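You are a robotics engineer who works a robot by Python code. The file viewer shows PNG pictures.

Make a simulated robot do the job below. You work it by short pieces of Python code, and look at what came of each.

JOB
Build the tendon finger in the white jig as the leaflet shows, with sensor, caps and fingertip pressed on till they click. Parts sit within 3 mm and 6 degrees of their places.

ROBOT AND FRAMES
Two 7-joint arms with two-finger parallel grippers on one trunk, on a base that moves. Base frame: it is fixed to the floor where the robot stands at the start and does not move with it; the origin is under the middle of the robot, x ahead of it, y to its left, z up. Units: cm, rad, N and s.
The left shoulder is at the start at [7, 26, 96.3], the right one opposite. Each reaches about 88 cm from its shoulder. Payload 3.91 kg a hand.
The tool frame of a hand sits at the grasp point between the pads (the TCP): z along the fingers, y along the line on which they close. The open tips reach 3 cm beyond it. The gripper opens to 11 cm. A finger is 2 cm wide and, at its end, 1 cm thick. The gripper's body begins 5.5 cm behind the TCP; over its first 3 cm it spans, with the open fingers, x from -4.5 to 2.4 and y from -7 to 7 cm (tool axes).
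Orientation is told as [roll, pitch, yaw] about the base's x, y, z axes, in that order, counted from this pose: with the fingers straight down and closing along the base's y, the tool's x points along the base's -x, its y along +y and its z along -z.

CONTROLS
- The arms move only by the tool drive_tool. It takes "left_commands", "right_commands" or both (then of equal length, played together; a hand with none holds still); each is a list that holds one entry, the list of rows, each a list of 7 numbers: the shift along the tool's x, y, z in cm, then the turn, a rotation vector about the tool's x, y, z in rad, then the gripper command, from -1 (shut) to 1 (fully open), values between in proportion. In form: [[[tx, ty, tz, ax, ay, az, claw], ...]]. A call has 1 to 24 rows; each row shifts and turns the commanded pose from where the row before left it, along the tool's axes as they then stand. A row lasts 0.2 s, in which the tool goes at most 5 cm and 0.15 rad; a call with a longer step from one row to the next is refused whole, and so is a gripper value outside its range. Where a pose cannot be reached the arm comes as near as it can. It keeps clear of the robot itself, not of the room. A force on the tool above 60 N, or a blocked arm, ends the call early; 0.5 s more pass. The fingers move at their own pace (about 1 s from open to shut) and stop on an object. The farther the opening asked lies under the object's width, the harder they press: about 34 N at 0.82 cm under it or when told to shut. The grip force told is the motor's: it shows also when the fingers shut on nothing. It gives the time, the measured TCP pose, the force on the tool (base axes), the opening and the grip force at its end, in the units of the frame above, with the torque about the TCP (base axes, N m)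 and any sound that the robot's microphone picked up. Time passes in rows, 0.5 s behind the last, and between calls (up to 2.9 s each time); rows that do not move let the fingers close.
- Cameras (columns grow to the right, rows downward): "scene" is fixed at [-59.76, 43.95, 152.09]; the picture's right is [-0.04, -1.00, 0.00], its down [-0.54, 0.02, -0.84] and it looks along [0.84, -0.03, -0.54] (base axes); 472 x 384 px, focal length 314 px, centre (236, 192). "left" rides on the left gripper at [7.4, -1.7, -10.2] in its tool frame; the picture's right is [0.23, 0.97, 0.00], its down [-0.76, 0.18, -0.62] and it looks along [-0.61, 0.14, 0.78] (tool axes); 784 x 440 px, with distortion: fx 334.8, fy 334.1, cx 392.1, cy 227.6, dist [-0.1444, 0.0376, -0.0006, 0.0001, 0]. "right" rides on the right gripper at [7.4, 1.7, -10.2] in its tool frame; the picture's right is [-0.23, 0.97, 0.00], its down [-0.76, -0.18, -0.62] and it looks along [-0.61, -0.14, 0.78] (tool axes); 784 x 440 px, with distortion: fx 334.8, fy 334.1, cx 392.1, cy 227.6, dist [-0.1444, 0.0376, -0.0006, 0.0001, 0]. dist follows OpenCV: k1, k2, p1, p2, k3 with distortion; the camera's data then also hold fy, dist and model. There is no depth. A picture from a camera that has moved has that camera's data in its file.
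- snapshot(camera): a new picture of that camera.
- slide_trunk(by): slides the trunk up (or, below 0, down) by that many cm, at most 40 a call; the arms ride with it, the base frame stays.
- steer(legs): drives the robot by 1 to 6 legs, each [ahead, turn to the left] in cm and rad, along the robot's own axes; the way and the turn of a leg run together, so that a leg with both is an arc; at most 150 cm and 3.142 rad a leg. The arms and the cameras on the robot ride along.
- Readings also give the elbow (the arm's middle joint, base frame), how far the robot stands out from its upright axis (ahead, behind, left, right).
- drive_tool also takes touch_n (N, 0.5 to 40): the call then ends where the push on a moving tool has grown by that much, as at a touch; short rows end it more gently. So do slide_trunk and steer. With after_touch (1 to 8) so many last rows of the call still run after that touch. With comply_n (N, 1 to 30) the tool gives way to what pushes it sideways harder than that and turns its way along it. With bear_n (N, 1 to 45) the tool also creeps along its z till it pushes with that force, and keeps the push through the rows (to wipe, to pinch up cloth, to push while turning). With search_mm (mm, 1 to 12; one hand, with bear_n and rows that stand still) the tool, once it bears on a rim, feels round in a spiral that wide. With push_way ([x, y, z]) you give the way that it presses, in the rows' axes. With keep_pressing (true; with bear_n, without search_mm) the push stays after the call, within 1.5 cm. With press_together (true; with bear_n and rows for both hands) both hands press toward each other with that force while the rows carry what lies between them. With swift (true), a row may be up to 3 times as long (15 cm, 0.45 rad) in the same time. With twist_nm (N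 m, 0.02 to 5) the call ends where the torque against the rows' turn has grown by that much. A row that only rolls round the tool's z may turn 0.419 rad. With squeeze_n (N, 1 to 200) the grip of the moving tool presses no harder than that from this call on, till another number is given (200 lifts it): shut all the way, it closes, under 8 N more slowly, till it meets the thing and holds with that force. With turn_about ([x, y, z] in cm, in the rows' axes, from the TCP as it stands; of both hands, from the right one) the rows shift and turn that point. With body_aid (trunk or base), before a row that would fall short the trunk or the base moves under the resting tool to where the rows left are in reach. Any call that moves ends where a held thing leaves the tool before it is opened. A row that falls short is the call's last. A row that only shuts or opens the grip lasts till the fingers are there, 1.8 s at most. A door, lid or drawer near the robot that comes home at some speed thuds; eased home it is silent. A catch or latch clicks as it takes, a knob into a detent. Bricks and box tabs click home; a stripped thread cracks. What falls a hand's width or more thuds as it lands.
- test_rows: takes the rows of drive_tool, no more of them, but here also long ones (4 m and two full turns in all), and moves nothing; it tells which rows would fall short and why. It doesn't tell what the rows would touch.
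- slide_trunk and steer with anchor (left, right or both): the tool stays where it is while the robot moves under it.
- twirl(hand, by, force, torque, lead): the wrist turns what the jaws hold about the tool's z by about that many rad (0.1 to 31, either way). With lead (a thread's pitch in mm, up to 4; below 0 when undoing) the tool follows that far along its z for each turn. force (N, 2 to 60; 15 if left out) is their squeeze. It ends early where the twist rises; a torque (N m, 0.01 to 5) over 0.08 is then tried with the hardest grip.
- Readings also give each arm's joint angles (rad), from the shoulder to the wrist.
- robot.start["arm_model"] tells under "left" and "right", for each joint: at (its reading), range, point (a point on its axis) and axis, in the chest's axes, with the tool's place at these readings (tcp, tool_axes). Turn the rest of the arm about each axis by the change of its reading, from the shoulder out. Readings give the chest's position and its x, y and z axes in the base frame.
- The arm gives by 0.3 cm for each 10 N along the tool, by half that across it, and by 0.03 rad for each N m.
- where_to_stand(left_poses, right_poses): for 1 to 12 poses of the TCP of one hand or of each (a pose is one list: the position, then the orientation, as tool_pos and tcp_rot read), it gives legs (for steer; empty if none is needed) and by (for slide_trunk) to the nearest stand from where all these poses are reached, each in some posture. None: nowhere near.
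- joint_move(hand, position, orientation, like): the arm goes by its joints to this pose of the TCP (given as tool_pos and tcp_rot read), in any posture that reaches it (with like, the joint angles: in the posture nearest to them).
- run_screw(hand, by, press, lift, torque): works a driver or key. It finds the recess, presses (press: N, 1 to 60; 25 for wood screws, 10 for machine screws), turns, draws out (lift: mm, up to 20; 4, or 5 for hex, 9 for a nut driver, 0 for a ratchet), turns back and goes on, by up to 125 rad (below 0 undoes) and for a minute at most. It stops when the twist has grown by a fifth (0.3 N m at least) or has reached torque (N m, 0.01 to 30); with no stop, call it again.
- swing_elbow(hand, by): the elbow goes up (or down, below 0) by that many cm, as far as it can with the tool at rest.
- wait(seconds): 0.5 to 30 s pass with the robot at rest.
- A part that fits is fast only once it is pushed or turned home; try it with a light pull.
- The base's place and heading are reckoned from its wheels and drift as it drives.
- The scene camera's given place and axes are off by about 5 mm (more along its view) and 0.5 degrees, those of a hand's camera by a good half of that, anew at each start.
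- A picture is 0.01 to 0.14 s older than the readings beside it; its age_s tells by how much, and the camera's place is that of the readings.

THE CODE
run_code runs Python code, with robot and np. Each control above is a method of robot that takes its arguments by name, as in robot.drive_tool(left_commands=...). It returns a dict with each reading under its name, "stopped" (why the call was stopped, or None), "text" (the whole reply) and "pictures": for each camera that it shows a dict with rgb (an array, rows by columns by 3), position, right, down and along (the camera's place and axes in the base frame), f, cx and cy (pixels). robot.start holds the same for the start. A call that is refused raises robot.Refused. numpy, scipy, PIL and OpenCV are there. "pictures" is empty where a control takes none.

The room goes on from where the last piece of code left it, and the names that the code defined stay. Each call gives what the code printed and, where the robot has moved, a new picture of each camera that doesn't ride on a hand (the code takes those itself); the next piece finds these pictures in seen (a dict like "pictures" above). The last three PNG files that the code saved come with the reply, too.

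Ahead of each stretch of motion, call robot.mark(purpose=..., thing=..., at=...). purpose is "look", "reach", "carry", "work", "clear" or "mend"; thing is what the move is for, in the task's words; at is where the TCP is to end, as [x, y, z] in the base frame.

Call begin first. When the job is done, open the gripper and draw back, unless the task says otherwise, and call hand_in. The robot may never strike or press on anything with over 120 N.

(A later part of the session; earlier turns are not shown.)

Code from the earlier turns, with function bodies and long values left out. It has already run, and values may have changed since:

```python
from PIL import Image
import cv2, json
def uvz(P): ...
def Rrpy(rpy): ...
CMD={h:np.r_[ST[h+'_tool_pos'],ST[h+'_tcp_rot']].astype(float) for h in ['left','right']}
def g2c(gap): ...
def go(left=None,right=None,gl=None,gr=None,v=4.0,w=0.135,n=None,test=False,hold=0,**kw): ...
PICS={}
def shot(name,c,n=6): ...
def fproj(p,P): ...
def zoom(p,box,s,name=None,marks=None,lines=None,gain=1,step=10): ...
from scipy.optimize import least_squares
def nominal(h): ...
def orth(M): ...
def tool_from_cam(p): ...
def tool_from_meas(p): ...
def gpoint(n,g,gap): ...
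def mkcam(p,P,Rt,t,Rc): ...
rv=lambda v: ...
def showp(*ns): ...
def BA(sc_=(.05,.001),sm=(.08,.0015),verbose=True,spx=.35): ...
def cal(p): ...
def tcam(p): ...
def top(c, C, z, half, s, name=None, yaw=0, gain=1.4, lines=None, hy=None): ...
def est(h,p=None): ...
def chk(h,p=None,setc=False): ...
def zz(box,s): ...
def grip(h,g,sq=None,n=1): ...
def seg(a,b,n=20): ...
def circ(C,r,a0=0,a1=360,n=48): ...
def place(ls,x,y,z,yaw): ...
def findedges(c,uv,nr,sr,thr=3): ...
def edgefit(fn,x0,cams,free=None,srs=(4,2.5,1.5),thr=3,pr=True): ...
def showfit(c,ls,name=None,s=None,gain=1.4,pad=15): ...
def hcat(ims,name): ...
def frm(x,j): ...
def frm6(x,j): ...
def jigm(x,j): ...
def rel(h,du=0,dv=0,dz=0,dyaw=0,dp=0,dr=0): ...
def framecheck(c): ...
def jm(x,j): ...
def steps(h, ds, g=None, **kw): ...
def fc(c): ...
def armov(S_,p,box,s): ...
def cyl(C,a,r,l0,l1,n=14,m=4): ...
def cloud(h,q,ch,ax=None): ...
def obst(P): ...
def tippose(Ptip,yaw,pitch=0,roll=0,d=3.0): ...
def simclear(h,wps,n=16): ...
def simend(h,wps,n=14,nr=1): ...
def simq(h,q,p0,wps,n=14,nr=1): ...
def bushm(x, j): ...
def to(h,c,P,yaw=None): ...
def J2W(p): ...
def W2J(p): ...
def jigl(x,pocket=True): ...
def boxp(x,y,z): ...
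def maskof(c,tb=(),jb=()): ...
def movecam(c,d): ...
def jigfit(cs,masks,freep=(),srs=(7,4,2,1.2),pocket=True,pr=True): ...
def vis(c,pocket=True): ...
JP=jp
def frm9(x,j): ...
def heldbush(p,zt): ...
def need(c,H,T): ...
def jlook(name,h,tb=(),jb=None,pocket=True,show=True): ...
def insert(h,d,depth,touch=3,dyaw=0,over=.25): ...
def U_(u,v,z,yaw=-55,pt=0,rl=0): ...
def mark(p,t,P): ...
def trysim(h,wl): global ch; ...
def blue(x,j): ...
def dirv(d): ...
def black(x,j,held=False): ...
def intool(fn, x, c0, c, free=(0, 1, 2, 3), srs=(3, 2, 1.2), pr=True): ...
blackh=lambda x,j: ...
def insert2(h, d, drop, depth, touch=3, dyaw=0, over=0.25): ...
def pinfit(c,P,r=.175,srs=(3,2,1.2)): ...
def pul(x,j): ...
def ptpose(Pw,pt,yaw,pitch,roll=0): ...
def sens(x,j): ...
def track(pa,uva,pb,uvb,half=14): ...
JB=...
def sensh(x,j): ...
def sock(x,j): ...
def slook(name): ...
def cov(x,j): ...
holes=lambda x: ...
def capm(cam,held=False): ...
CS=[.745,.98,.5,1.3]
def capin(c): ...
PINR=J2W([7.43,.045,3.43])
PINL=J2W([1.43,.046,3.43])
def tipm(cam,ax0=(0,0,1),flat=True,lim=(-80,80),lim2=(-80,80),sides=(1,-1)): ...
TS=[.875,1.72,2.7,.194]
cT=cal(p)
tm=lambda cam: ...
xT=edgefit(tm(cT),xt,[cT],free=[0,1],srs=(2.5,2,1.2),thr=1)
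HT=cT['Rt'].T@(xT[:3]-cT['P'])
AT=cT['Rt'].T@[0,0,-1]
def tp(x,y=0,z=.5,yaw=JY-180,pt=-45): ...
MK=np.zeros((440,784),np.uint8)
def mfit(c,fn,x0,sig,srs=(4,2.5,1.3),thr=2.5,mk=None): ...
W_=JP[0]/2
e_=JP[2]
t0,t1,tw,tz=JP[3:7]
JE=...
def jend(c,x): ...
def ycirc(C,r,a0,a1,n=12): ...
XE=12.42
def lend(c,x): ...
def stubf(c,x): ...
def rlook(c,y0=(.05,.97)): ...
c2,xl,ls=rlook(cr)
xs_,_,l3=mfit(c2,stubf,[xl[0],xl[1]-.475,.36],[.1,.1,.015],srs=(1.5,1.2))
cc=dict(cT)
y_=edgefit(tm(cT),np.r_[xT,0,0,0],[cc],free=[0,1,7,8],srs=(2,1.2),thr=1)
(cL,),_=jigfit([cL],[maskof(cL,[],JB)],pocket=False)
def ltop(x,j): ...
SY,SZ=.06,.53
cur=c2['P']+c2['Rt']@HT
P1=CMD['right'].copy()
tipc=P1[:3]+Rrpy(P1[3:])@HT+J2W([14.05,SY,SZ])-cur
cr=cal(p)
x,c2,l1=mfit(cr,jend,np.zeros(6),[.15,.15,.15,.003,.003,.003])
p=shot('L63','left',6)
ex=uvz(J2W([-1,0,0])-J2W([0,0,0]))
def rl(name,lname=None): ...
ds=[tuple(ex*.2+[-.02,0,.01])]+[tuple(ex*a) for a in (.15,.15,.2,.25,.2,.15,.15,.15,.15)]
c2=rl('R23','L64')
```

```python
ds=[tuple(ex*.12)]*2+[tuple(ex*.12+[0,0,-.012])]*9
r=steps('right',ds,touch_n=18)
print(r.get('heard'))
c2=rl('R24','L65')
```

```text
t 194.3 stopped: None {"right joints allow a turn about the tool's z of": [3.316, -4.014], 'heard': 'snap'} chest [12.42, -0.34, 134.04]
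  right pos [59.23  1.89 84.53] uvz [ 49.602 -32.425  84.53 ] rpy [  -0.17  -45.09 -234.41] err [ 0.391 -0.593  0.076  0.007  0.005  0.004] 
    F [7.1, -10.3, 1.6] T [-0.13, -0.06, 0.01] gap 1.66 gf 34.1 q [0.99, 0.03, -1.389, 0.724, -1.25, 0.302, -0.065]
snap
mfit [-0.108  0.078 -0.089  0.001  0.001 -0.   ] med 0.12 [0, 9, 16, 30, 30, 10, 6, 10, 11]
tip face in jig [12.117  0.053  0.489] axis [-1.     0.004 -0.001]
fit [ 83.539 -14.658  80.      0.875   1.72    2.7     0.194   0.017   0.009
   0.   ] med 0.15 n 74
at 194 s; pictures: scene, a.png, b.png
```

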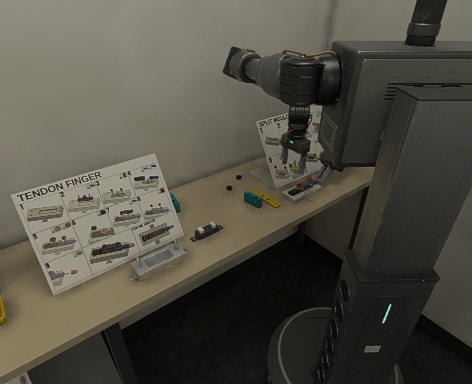

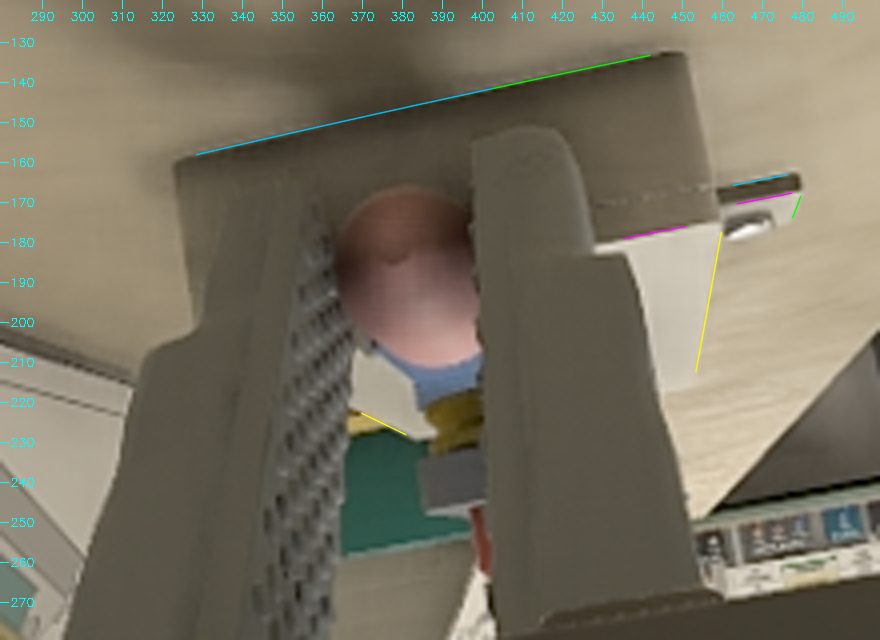

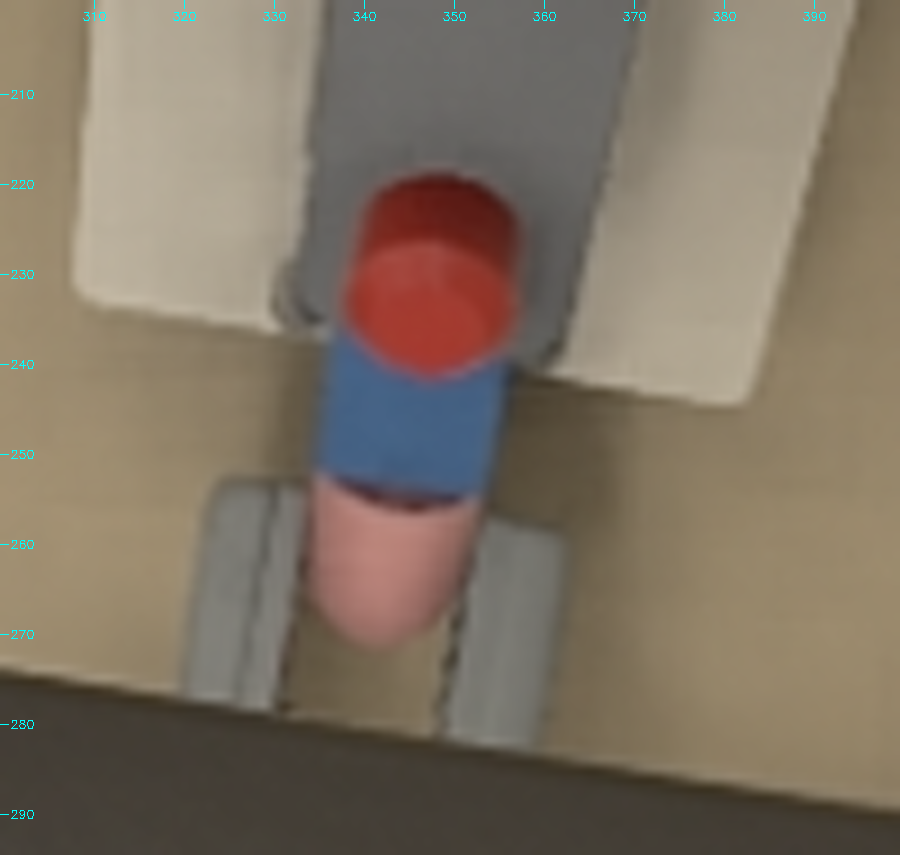

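```python
r=steps('right',[tuple(-ex*.36+[0,0,.05])]*2)
r=steps('right',[tuple(-ex*.1)]*6,touch_n=2.5)
c2=rl('R25','L66')
```

```text
t 195.2 stopped: None {"right joints allow a turn about the tool's z of": [3.316, -3.84]} chest [12.24, -0.1, 133.96]
  right pos [59.39  1.79 84.42] uvz [ 49.676 -32.598  84.42 ] rpy [  -0.29  -45.49 -234.29] err [ 0.133 -0.107 -0.134  0.005 -0.002  0.006] 
    F [1.8, -1.9, 0.3] T [-0.04, -0.02, 0.01] gap 1.66 gf 34.0 q [0.997, 0.024, -1.401, 0.7, -1.253, 0.326, -0.082]
t 197.0 stopped: stopped in row 6 (right hand): the force on the tool changed by as much as was asked; the commanded pose now lies on the row's line, as far along as the tool got {"right joints allow a turn about the tool's z of": [3.316, -3.84], 'stopped in row 6 (right hand)': "the force on the tool changed by as much as was asked; the commanded pose now lies on the row's line, as far along as the tool got"} chest [12.24, -0.05, 133.96]
  right pos [59.48  1.58 84.51] uvz [ 49.629 -32.822  84.51 ] rpy [  -0.29  -45.49 -234.29] err [-0.125  0.171 -0.044  0.005 -0.002  0.006] 
    F [-1.0, 0.3, 0.9] T [0.05, 0.05, -0.01] gap 1.66 gf 34.2 q [1.0, 0.023, -1.407, 0.689, -1.255, 0.335, -0.091]
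mfit [-0.127  0.104 -0.088  0.001  0.002  0.001] med 0.14 [0, 8, 16, 30, 30, 10, 6, 10, 10]
tip face in jig [12.402  0.028  0.511] axis [-1.     0.     0.005]
fit [ 83.542 -14.672  80.      0.875   1.72    2.7     0.194   0.009   0.005
   0.   ] med 0.17 n 73
at 197 s; pictures: scene, a.png, b.png
```

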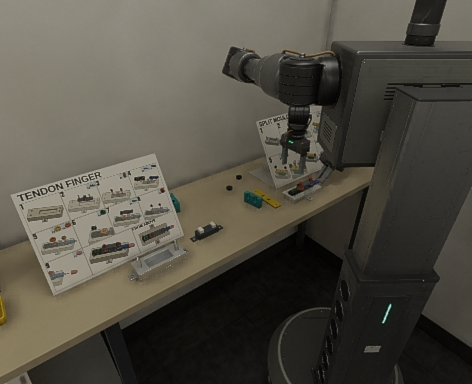

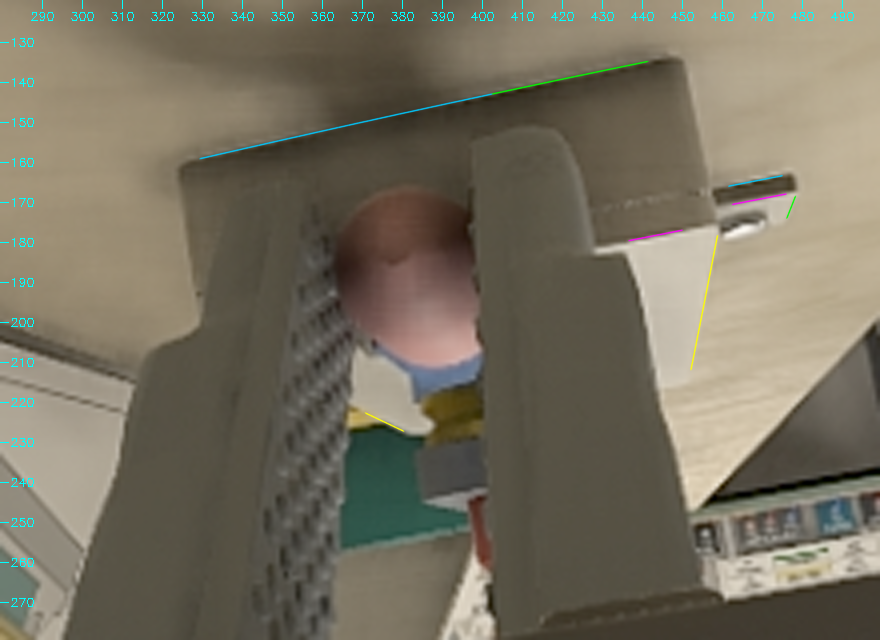

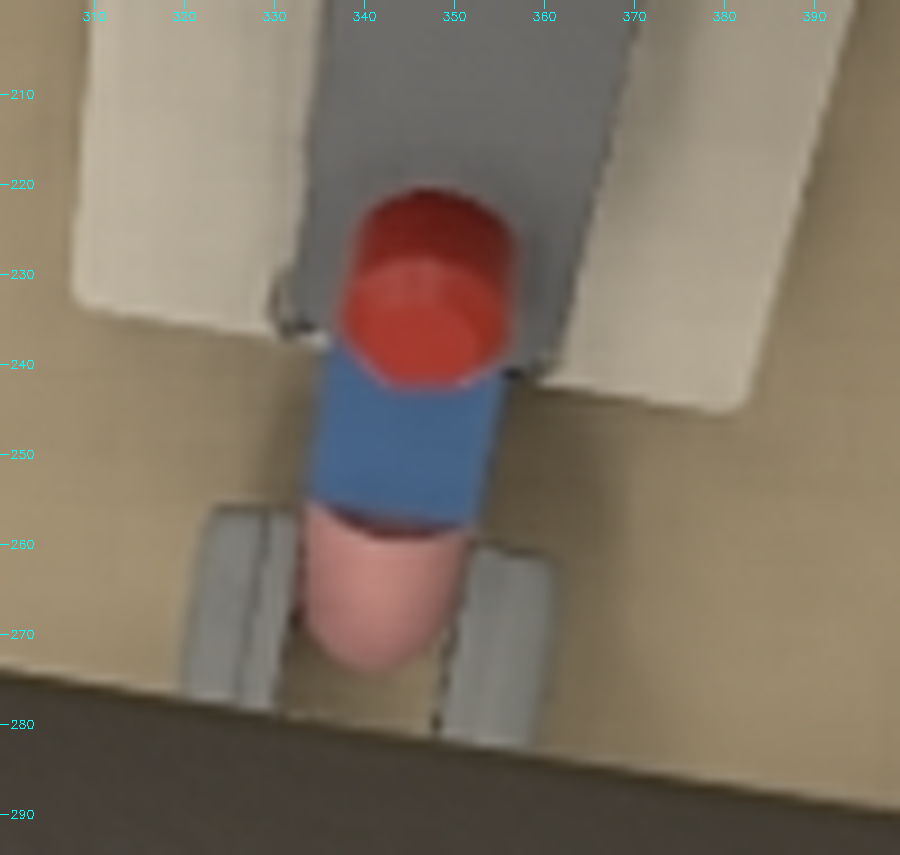

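```python
RB=rel('right',du=-1,dv=-9,dz=8)
wl=[rel('right',dv=-3.2,dz=2.4),RB]
ok=trysim('right',wl)
mark('clear','fingertip',RB)
r=grip('right',g2c(4.5))
p=shot('R26','right',8);zoom(p,(290,120,500,290),5,'c.png',gain=1.5)
if ok: r=go(right=wl,gr=g2c(9),n=6)
p=shot('R27','right',8);zoom(p,(320,70,480,220),6,'a.png',gain=1.4)
p=shot('L67','left',8);zoom(p,(290,55,440,290),5,'b.png',gain=1.2);
```

```text
[ 1.34  0.27 -1.95  1.12 -0.81  0.73  0.38] (0.0, array([64.4,  5.4, 74.5, 35.7]), 0.08)
5 rows; every row is in reach
t 197.8 stopped: None {'left_mean force': [-0.01, -0.16, 0.0], 'right_mean force': [-0.03, 0.29, 0.25], "right joints allow a turn about the tool's z of": [3.316, -3.84]} chest [12.25, -0.07, 134.01]
  right pos [59.5   1.59 84.5 ] uvz [ 49.652 -32.825  84.5  ] rpy [  -0.29  -45.49 -234.29] err [ 0.006  0.01   0.021  0.005 -0.002  0.006] 
    F [0.3, -0.1, 0.4] T [-0.05, 0.0, -0.01] gap 4.48 gf 0.0 q [1.0, 0.021, -1.407, 0.686, -1.255, 0.337, -0.091]
t 199.5 stopped: None {"right joints allow a turn about the tool's z of": [2.967, -3.84]} chest [12.26, -0.06, 133.97]
  right pos [63.92 -6.34 92.47] uvz [ 48.724 -41.856  92.47 ] rpy [  -0.23  -45.49 -234.35] err [ 0.083  0.026 -0.009  0.006 -0.002  0.005] 
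    F [0.5, -0.5, 0.1] T [-0.01, 0.02, -0.01] gap 9.01 gf 0.1 q [1.206, 0.237, -1.58, 0.953, -1.227, 0.56, 0.072]
at 199 s; pictures: scene, c.png, a.png, b.png
```

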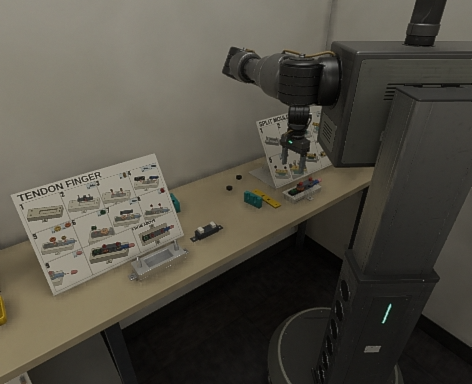

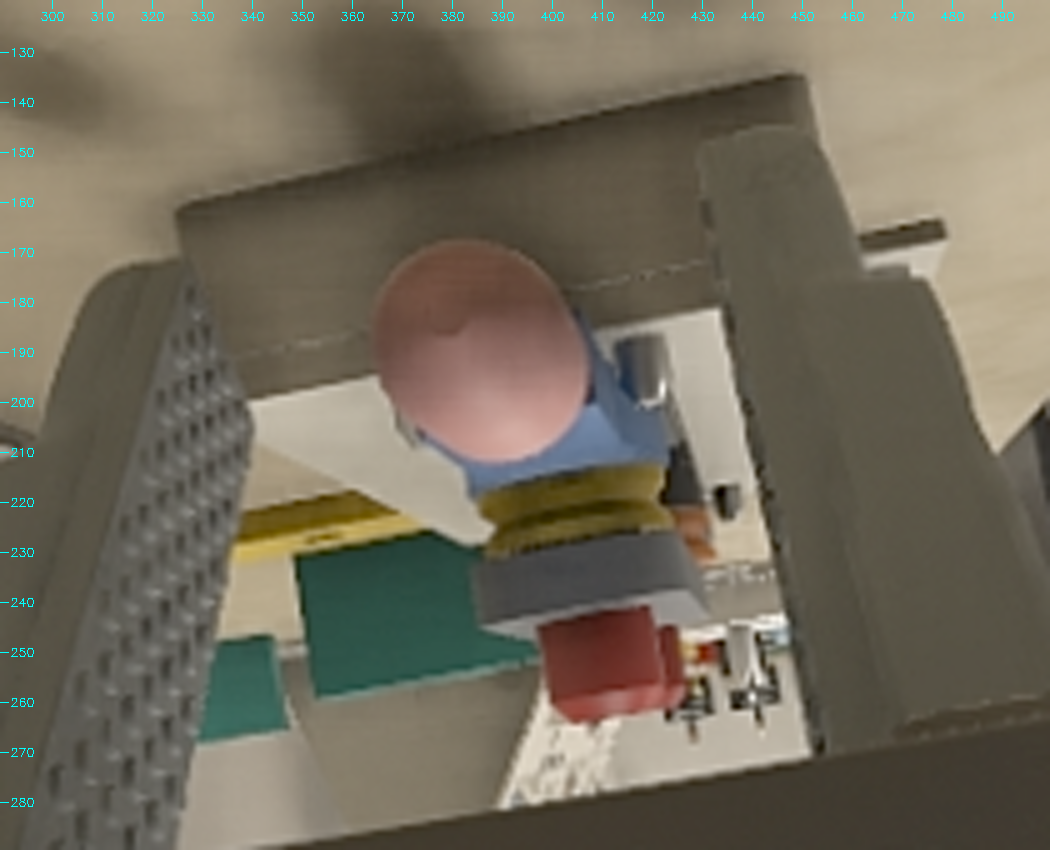

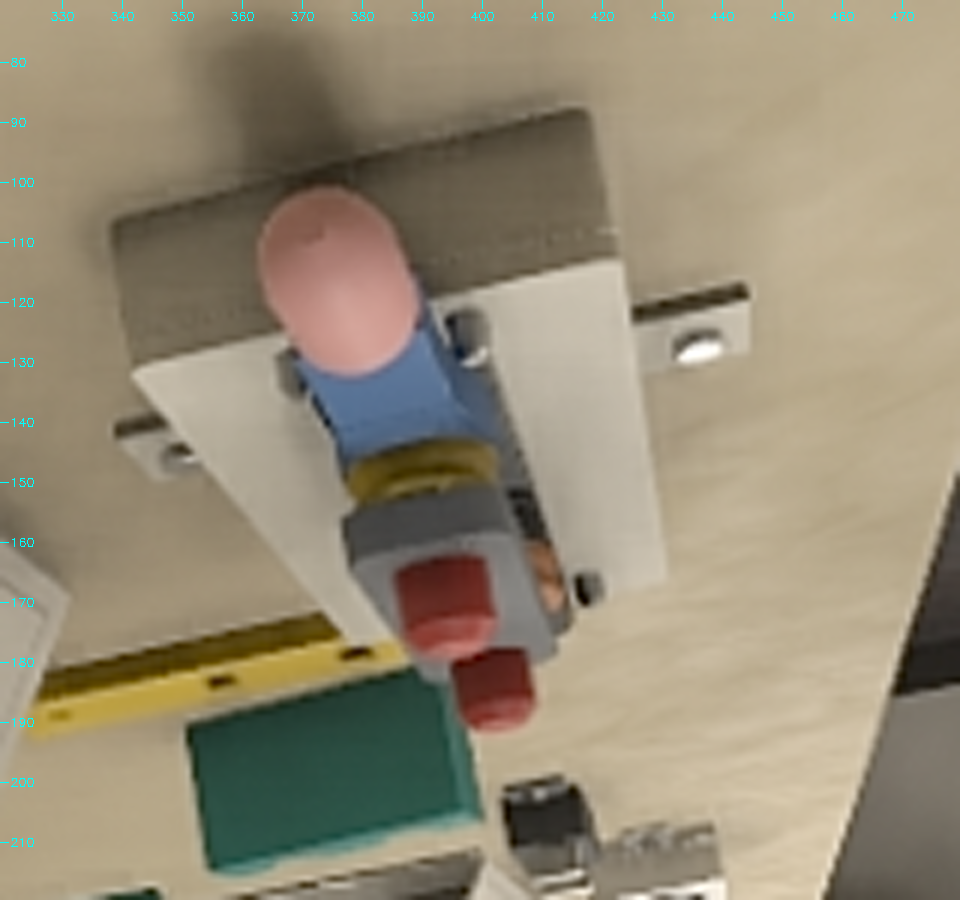

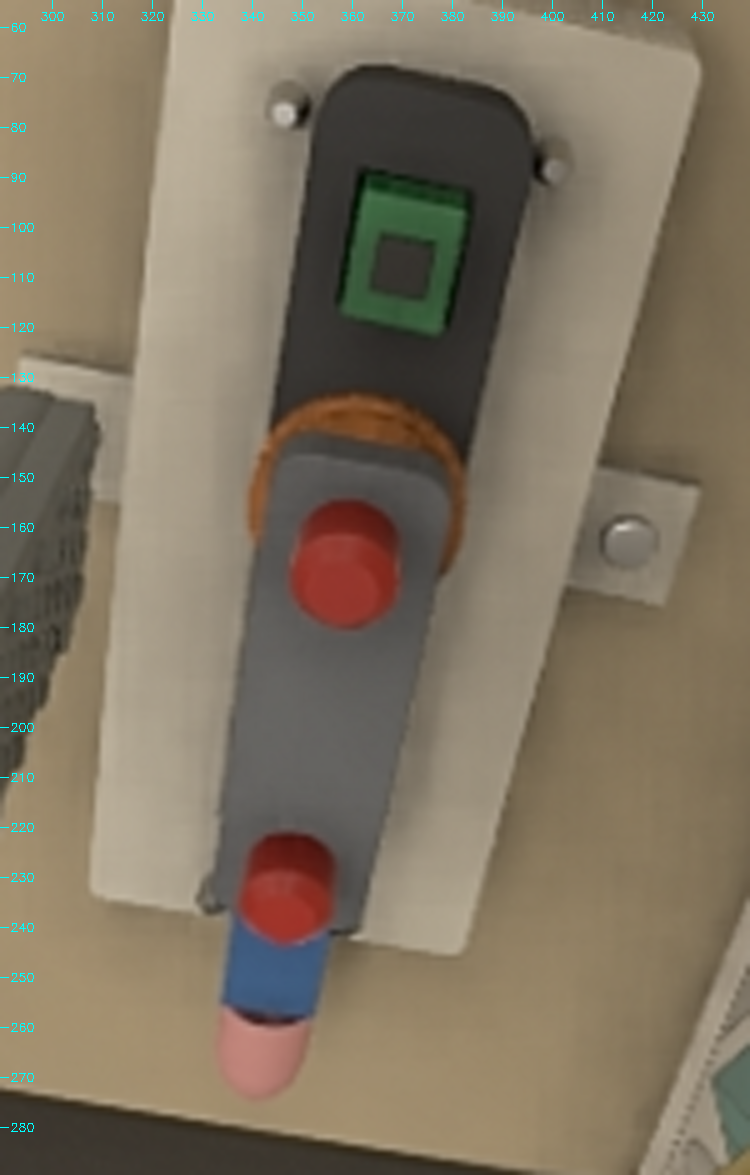

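```python
cL=cal(PICS['L67']);(cL,),_=jigfit([cL],[maskof(cL,[],JB)],pocket=False)
x,cR,l1=mfit(cal(PICS['R27']),jend,np.zeros(6),[.15,.15,.15,.003,.003,.003],mk=np.zeros((440,784),np.uint8))
for nm,P in(('capL',PINL),('capR',PINR)):
    fn=lambda x,j:capm(cL)(x,0) if j==0 else capm(cR)(x,0)[1:]
    x_=edgefit(fn,np.r_[P-[0,0,.7],CS],[cL,cR],free=[0,1,2],srs=(2,1.2),thr=2,pr=False);print(nm,W2J(x_[:3]))
ax=J2W([1,0,0])-J2W([0,0,0])
fn=lambda x,j:tipm([cL,cR][j],ax,flat=False)(x,0)
x_=edgefit(fn,np.r_[J2W([12.42,.05,.53]),TS,0,0,0],[cL,cR],free=[0,1,2,7,9],srs=(2,1.2),thr=2,pr=False)
print('fingertip',W2J(x_[:3]),'axis',W2J(rv(x_[7:10])@ax)-W2J(np.zeros(3)))
print('blue end',edgefit(ltop,[12.42,.05],[cL],free=[1],srs=(2,1.2),pr=False))
bk=lambda x,j:[J2W(seg((-3.4,x[0]+s*1.44,1),(-.6,x[1]+s*1.48,1),14)) for s in(-1,1)]
print('black link y at both ends',edgefit(bk,[.05,.05],[cL],srs=(2,1.2),pr=False))
LB=U_(53,-6,103)
if trysim('left',[LB]):
    mark('clear','tendon finger',LB);r=go(left=[LB],gl=g2c(9),n=5)
p=shot('L68','left',4);zoom(p,(0,0,784,440),1.5,'a.png',step=100)
p=shot('S9','scene',4);Image.fromarray(np.hstack([zoom(PICS[k],(0,100,380,320),2,None,step=100) for k in('S0','S9')])).save('b.png')
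```

```text
jigfit [[ 0.006  0.007 -0.005  0.004 -0.031  0.467]] med 0.11 n [204]
mfit [-0.033  0.007 -0.095  0.001  0.001  0.   ] med 0.11 [20, 14, 16, 30, 30, 10, 6, 10, 20]
capL [1.465 0.044 2.74 ]
capR [7.442 0.051 2.755]
fingertip [12.469  0.059  0.546] axis [ 1.    -0.004  0.005]
blue end [12.42   0.089]
black link y at both ends [0.021 0.08 ]
[ 1.83  0.61 -2.2   2.46 -1.1  -0.22  2.34] (0.0, array([34.2, 10. , 43.9, 16.4]), 0.05)
4 rows; every row is in reach
t 200.9 stopped: None {"left joints allow a turn about the tool's z of": [5.236, -0.698]} chest [12.31, -0.08, 134.03]
  left pos [ 46.95  25.58 103.36] uvz [ 53.131  -5.976 103.36 ] rpy [  0.06   0.17 -55.23] err [ 0.093  0.095  0.36   0.001  0.003 -0.004] 
    F [-0.2, -0.2, -0.9] T [0.01, -0.02, 0.0] gap 9.0 gf 0.1 q [1.749, 0.663, -2.051, 2.47, -1.227, -0.194, 2.347]
at 201 s; pictures: scene, a.png, b.png
```

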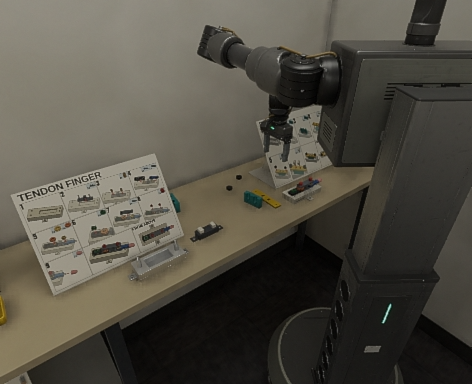

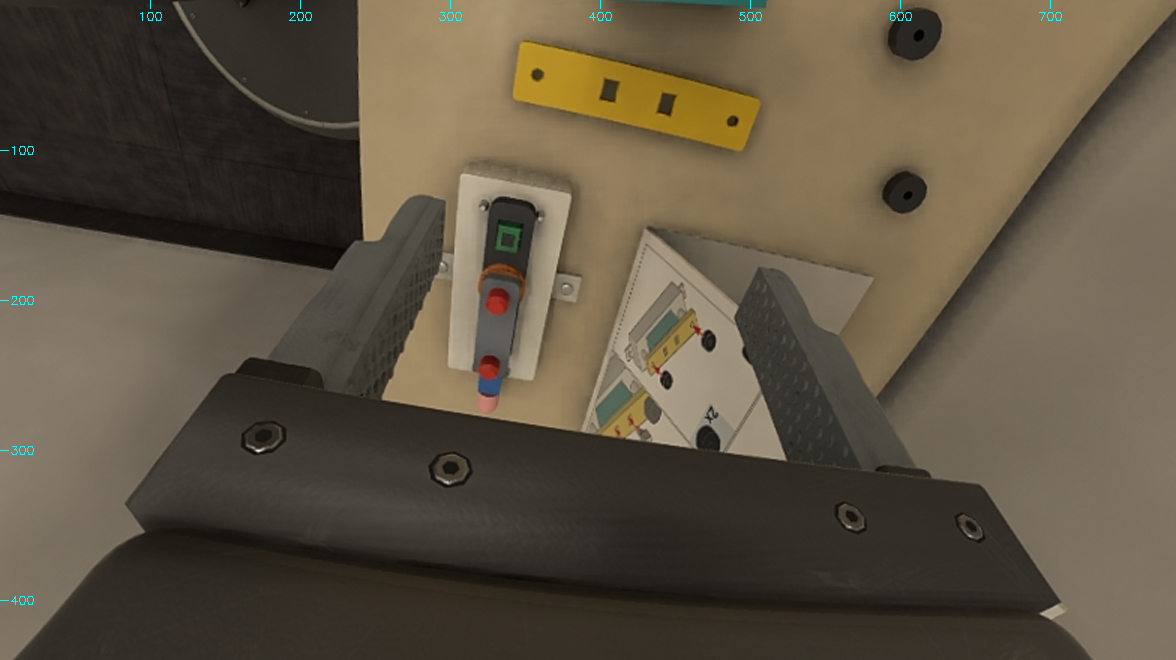

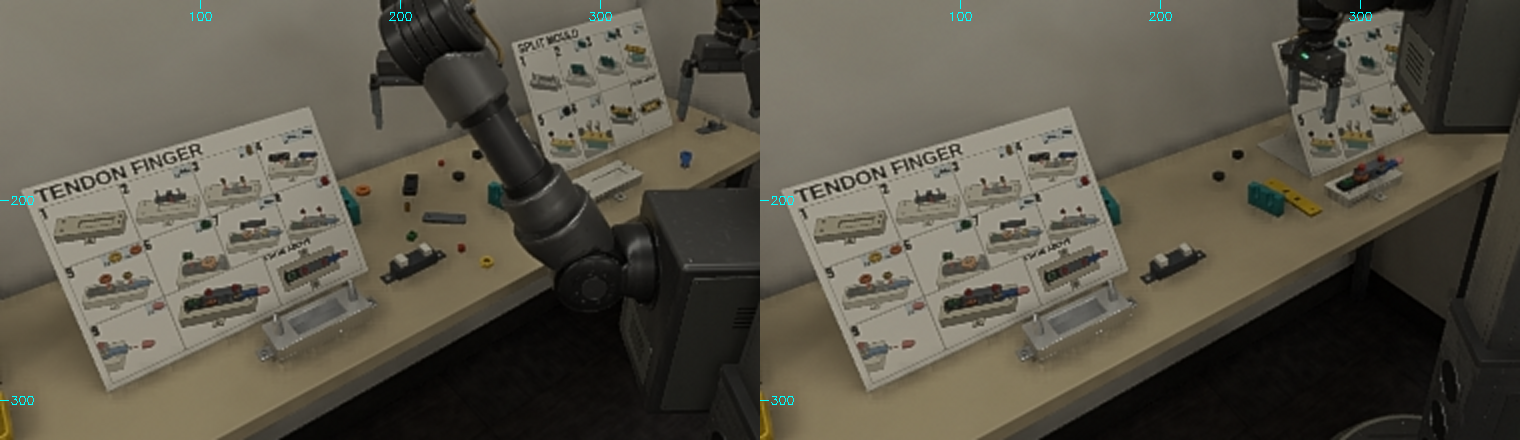

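Request:
hand_in()

```text
Handed in.
```

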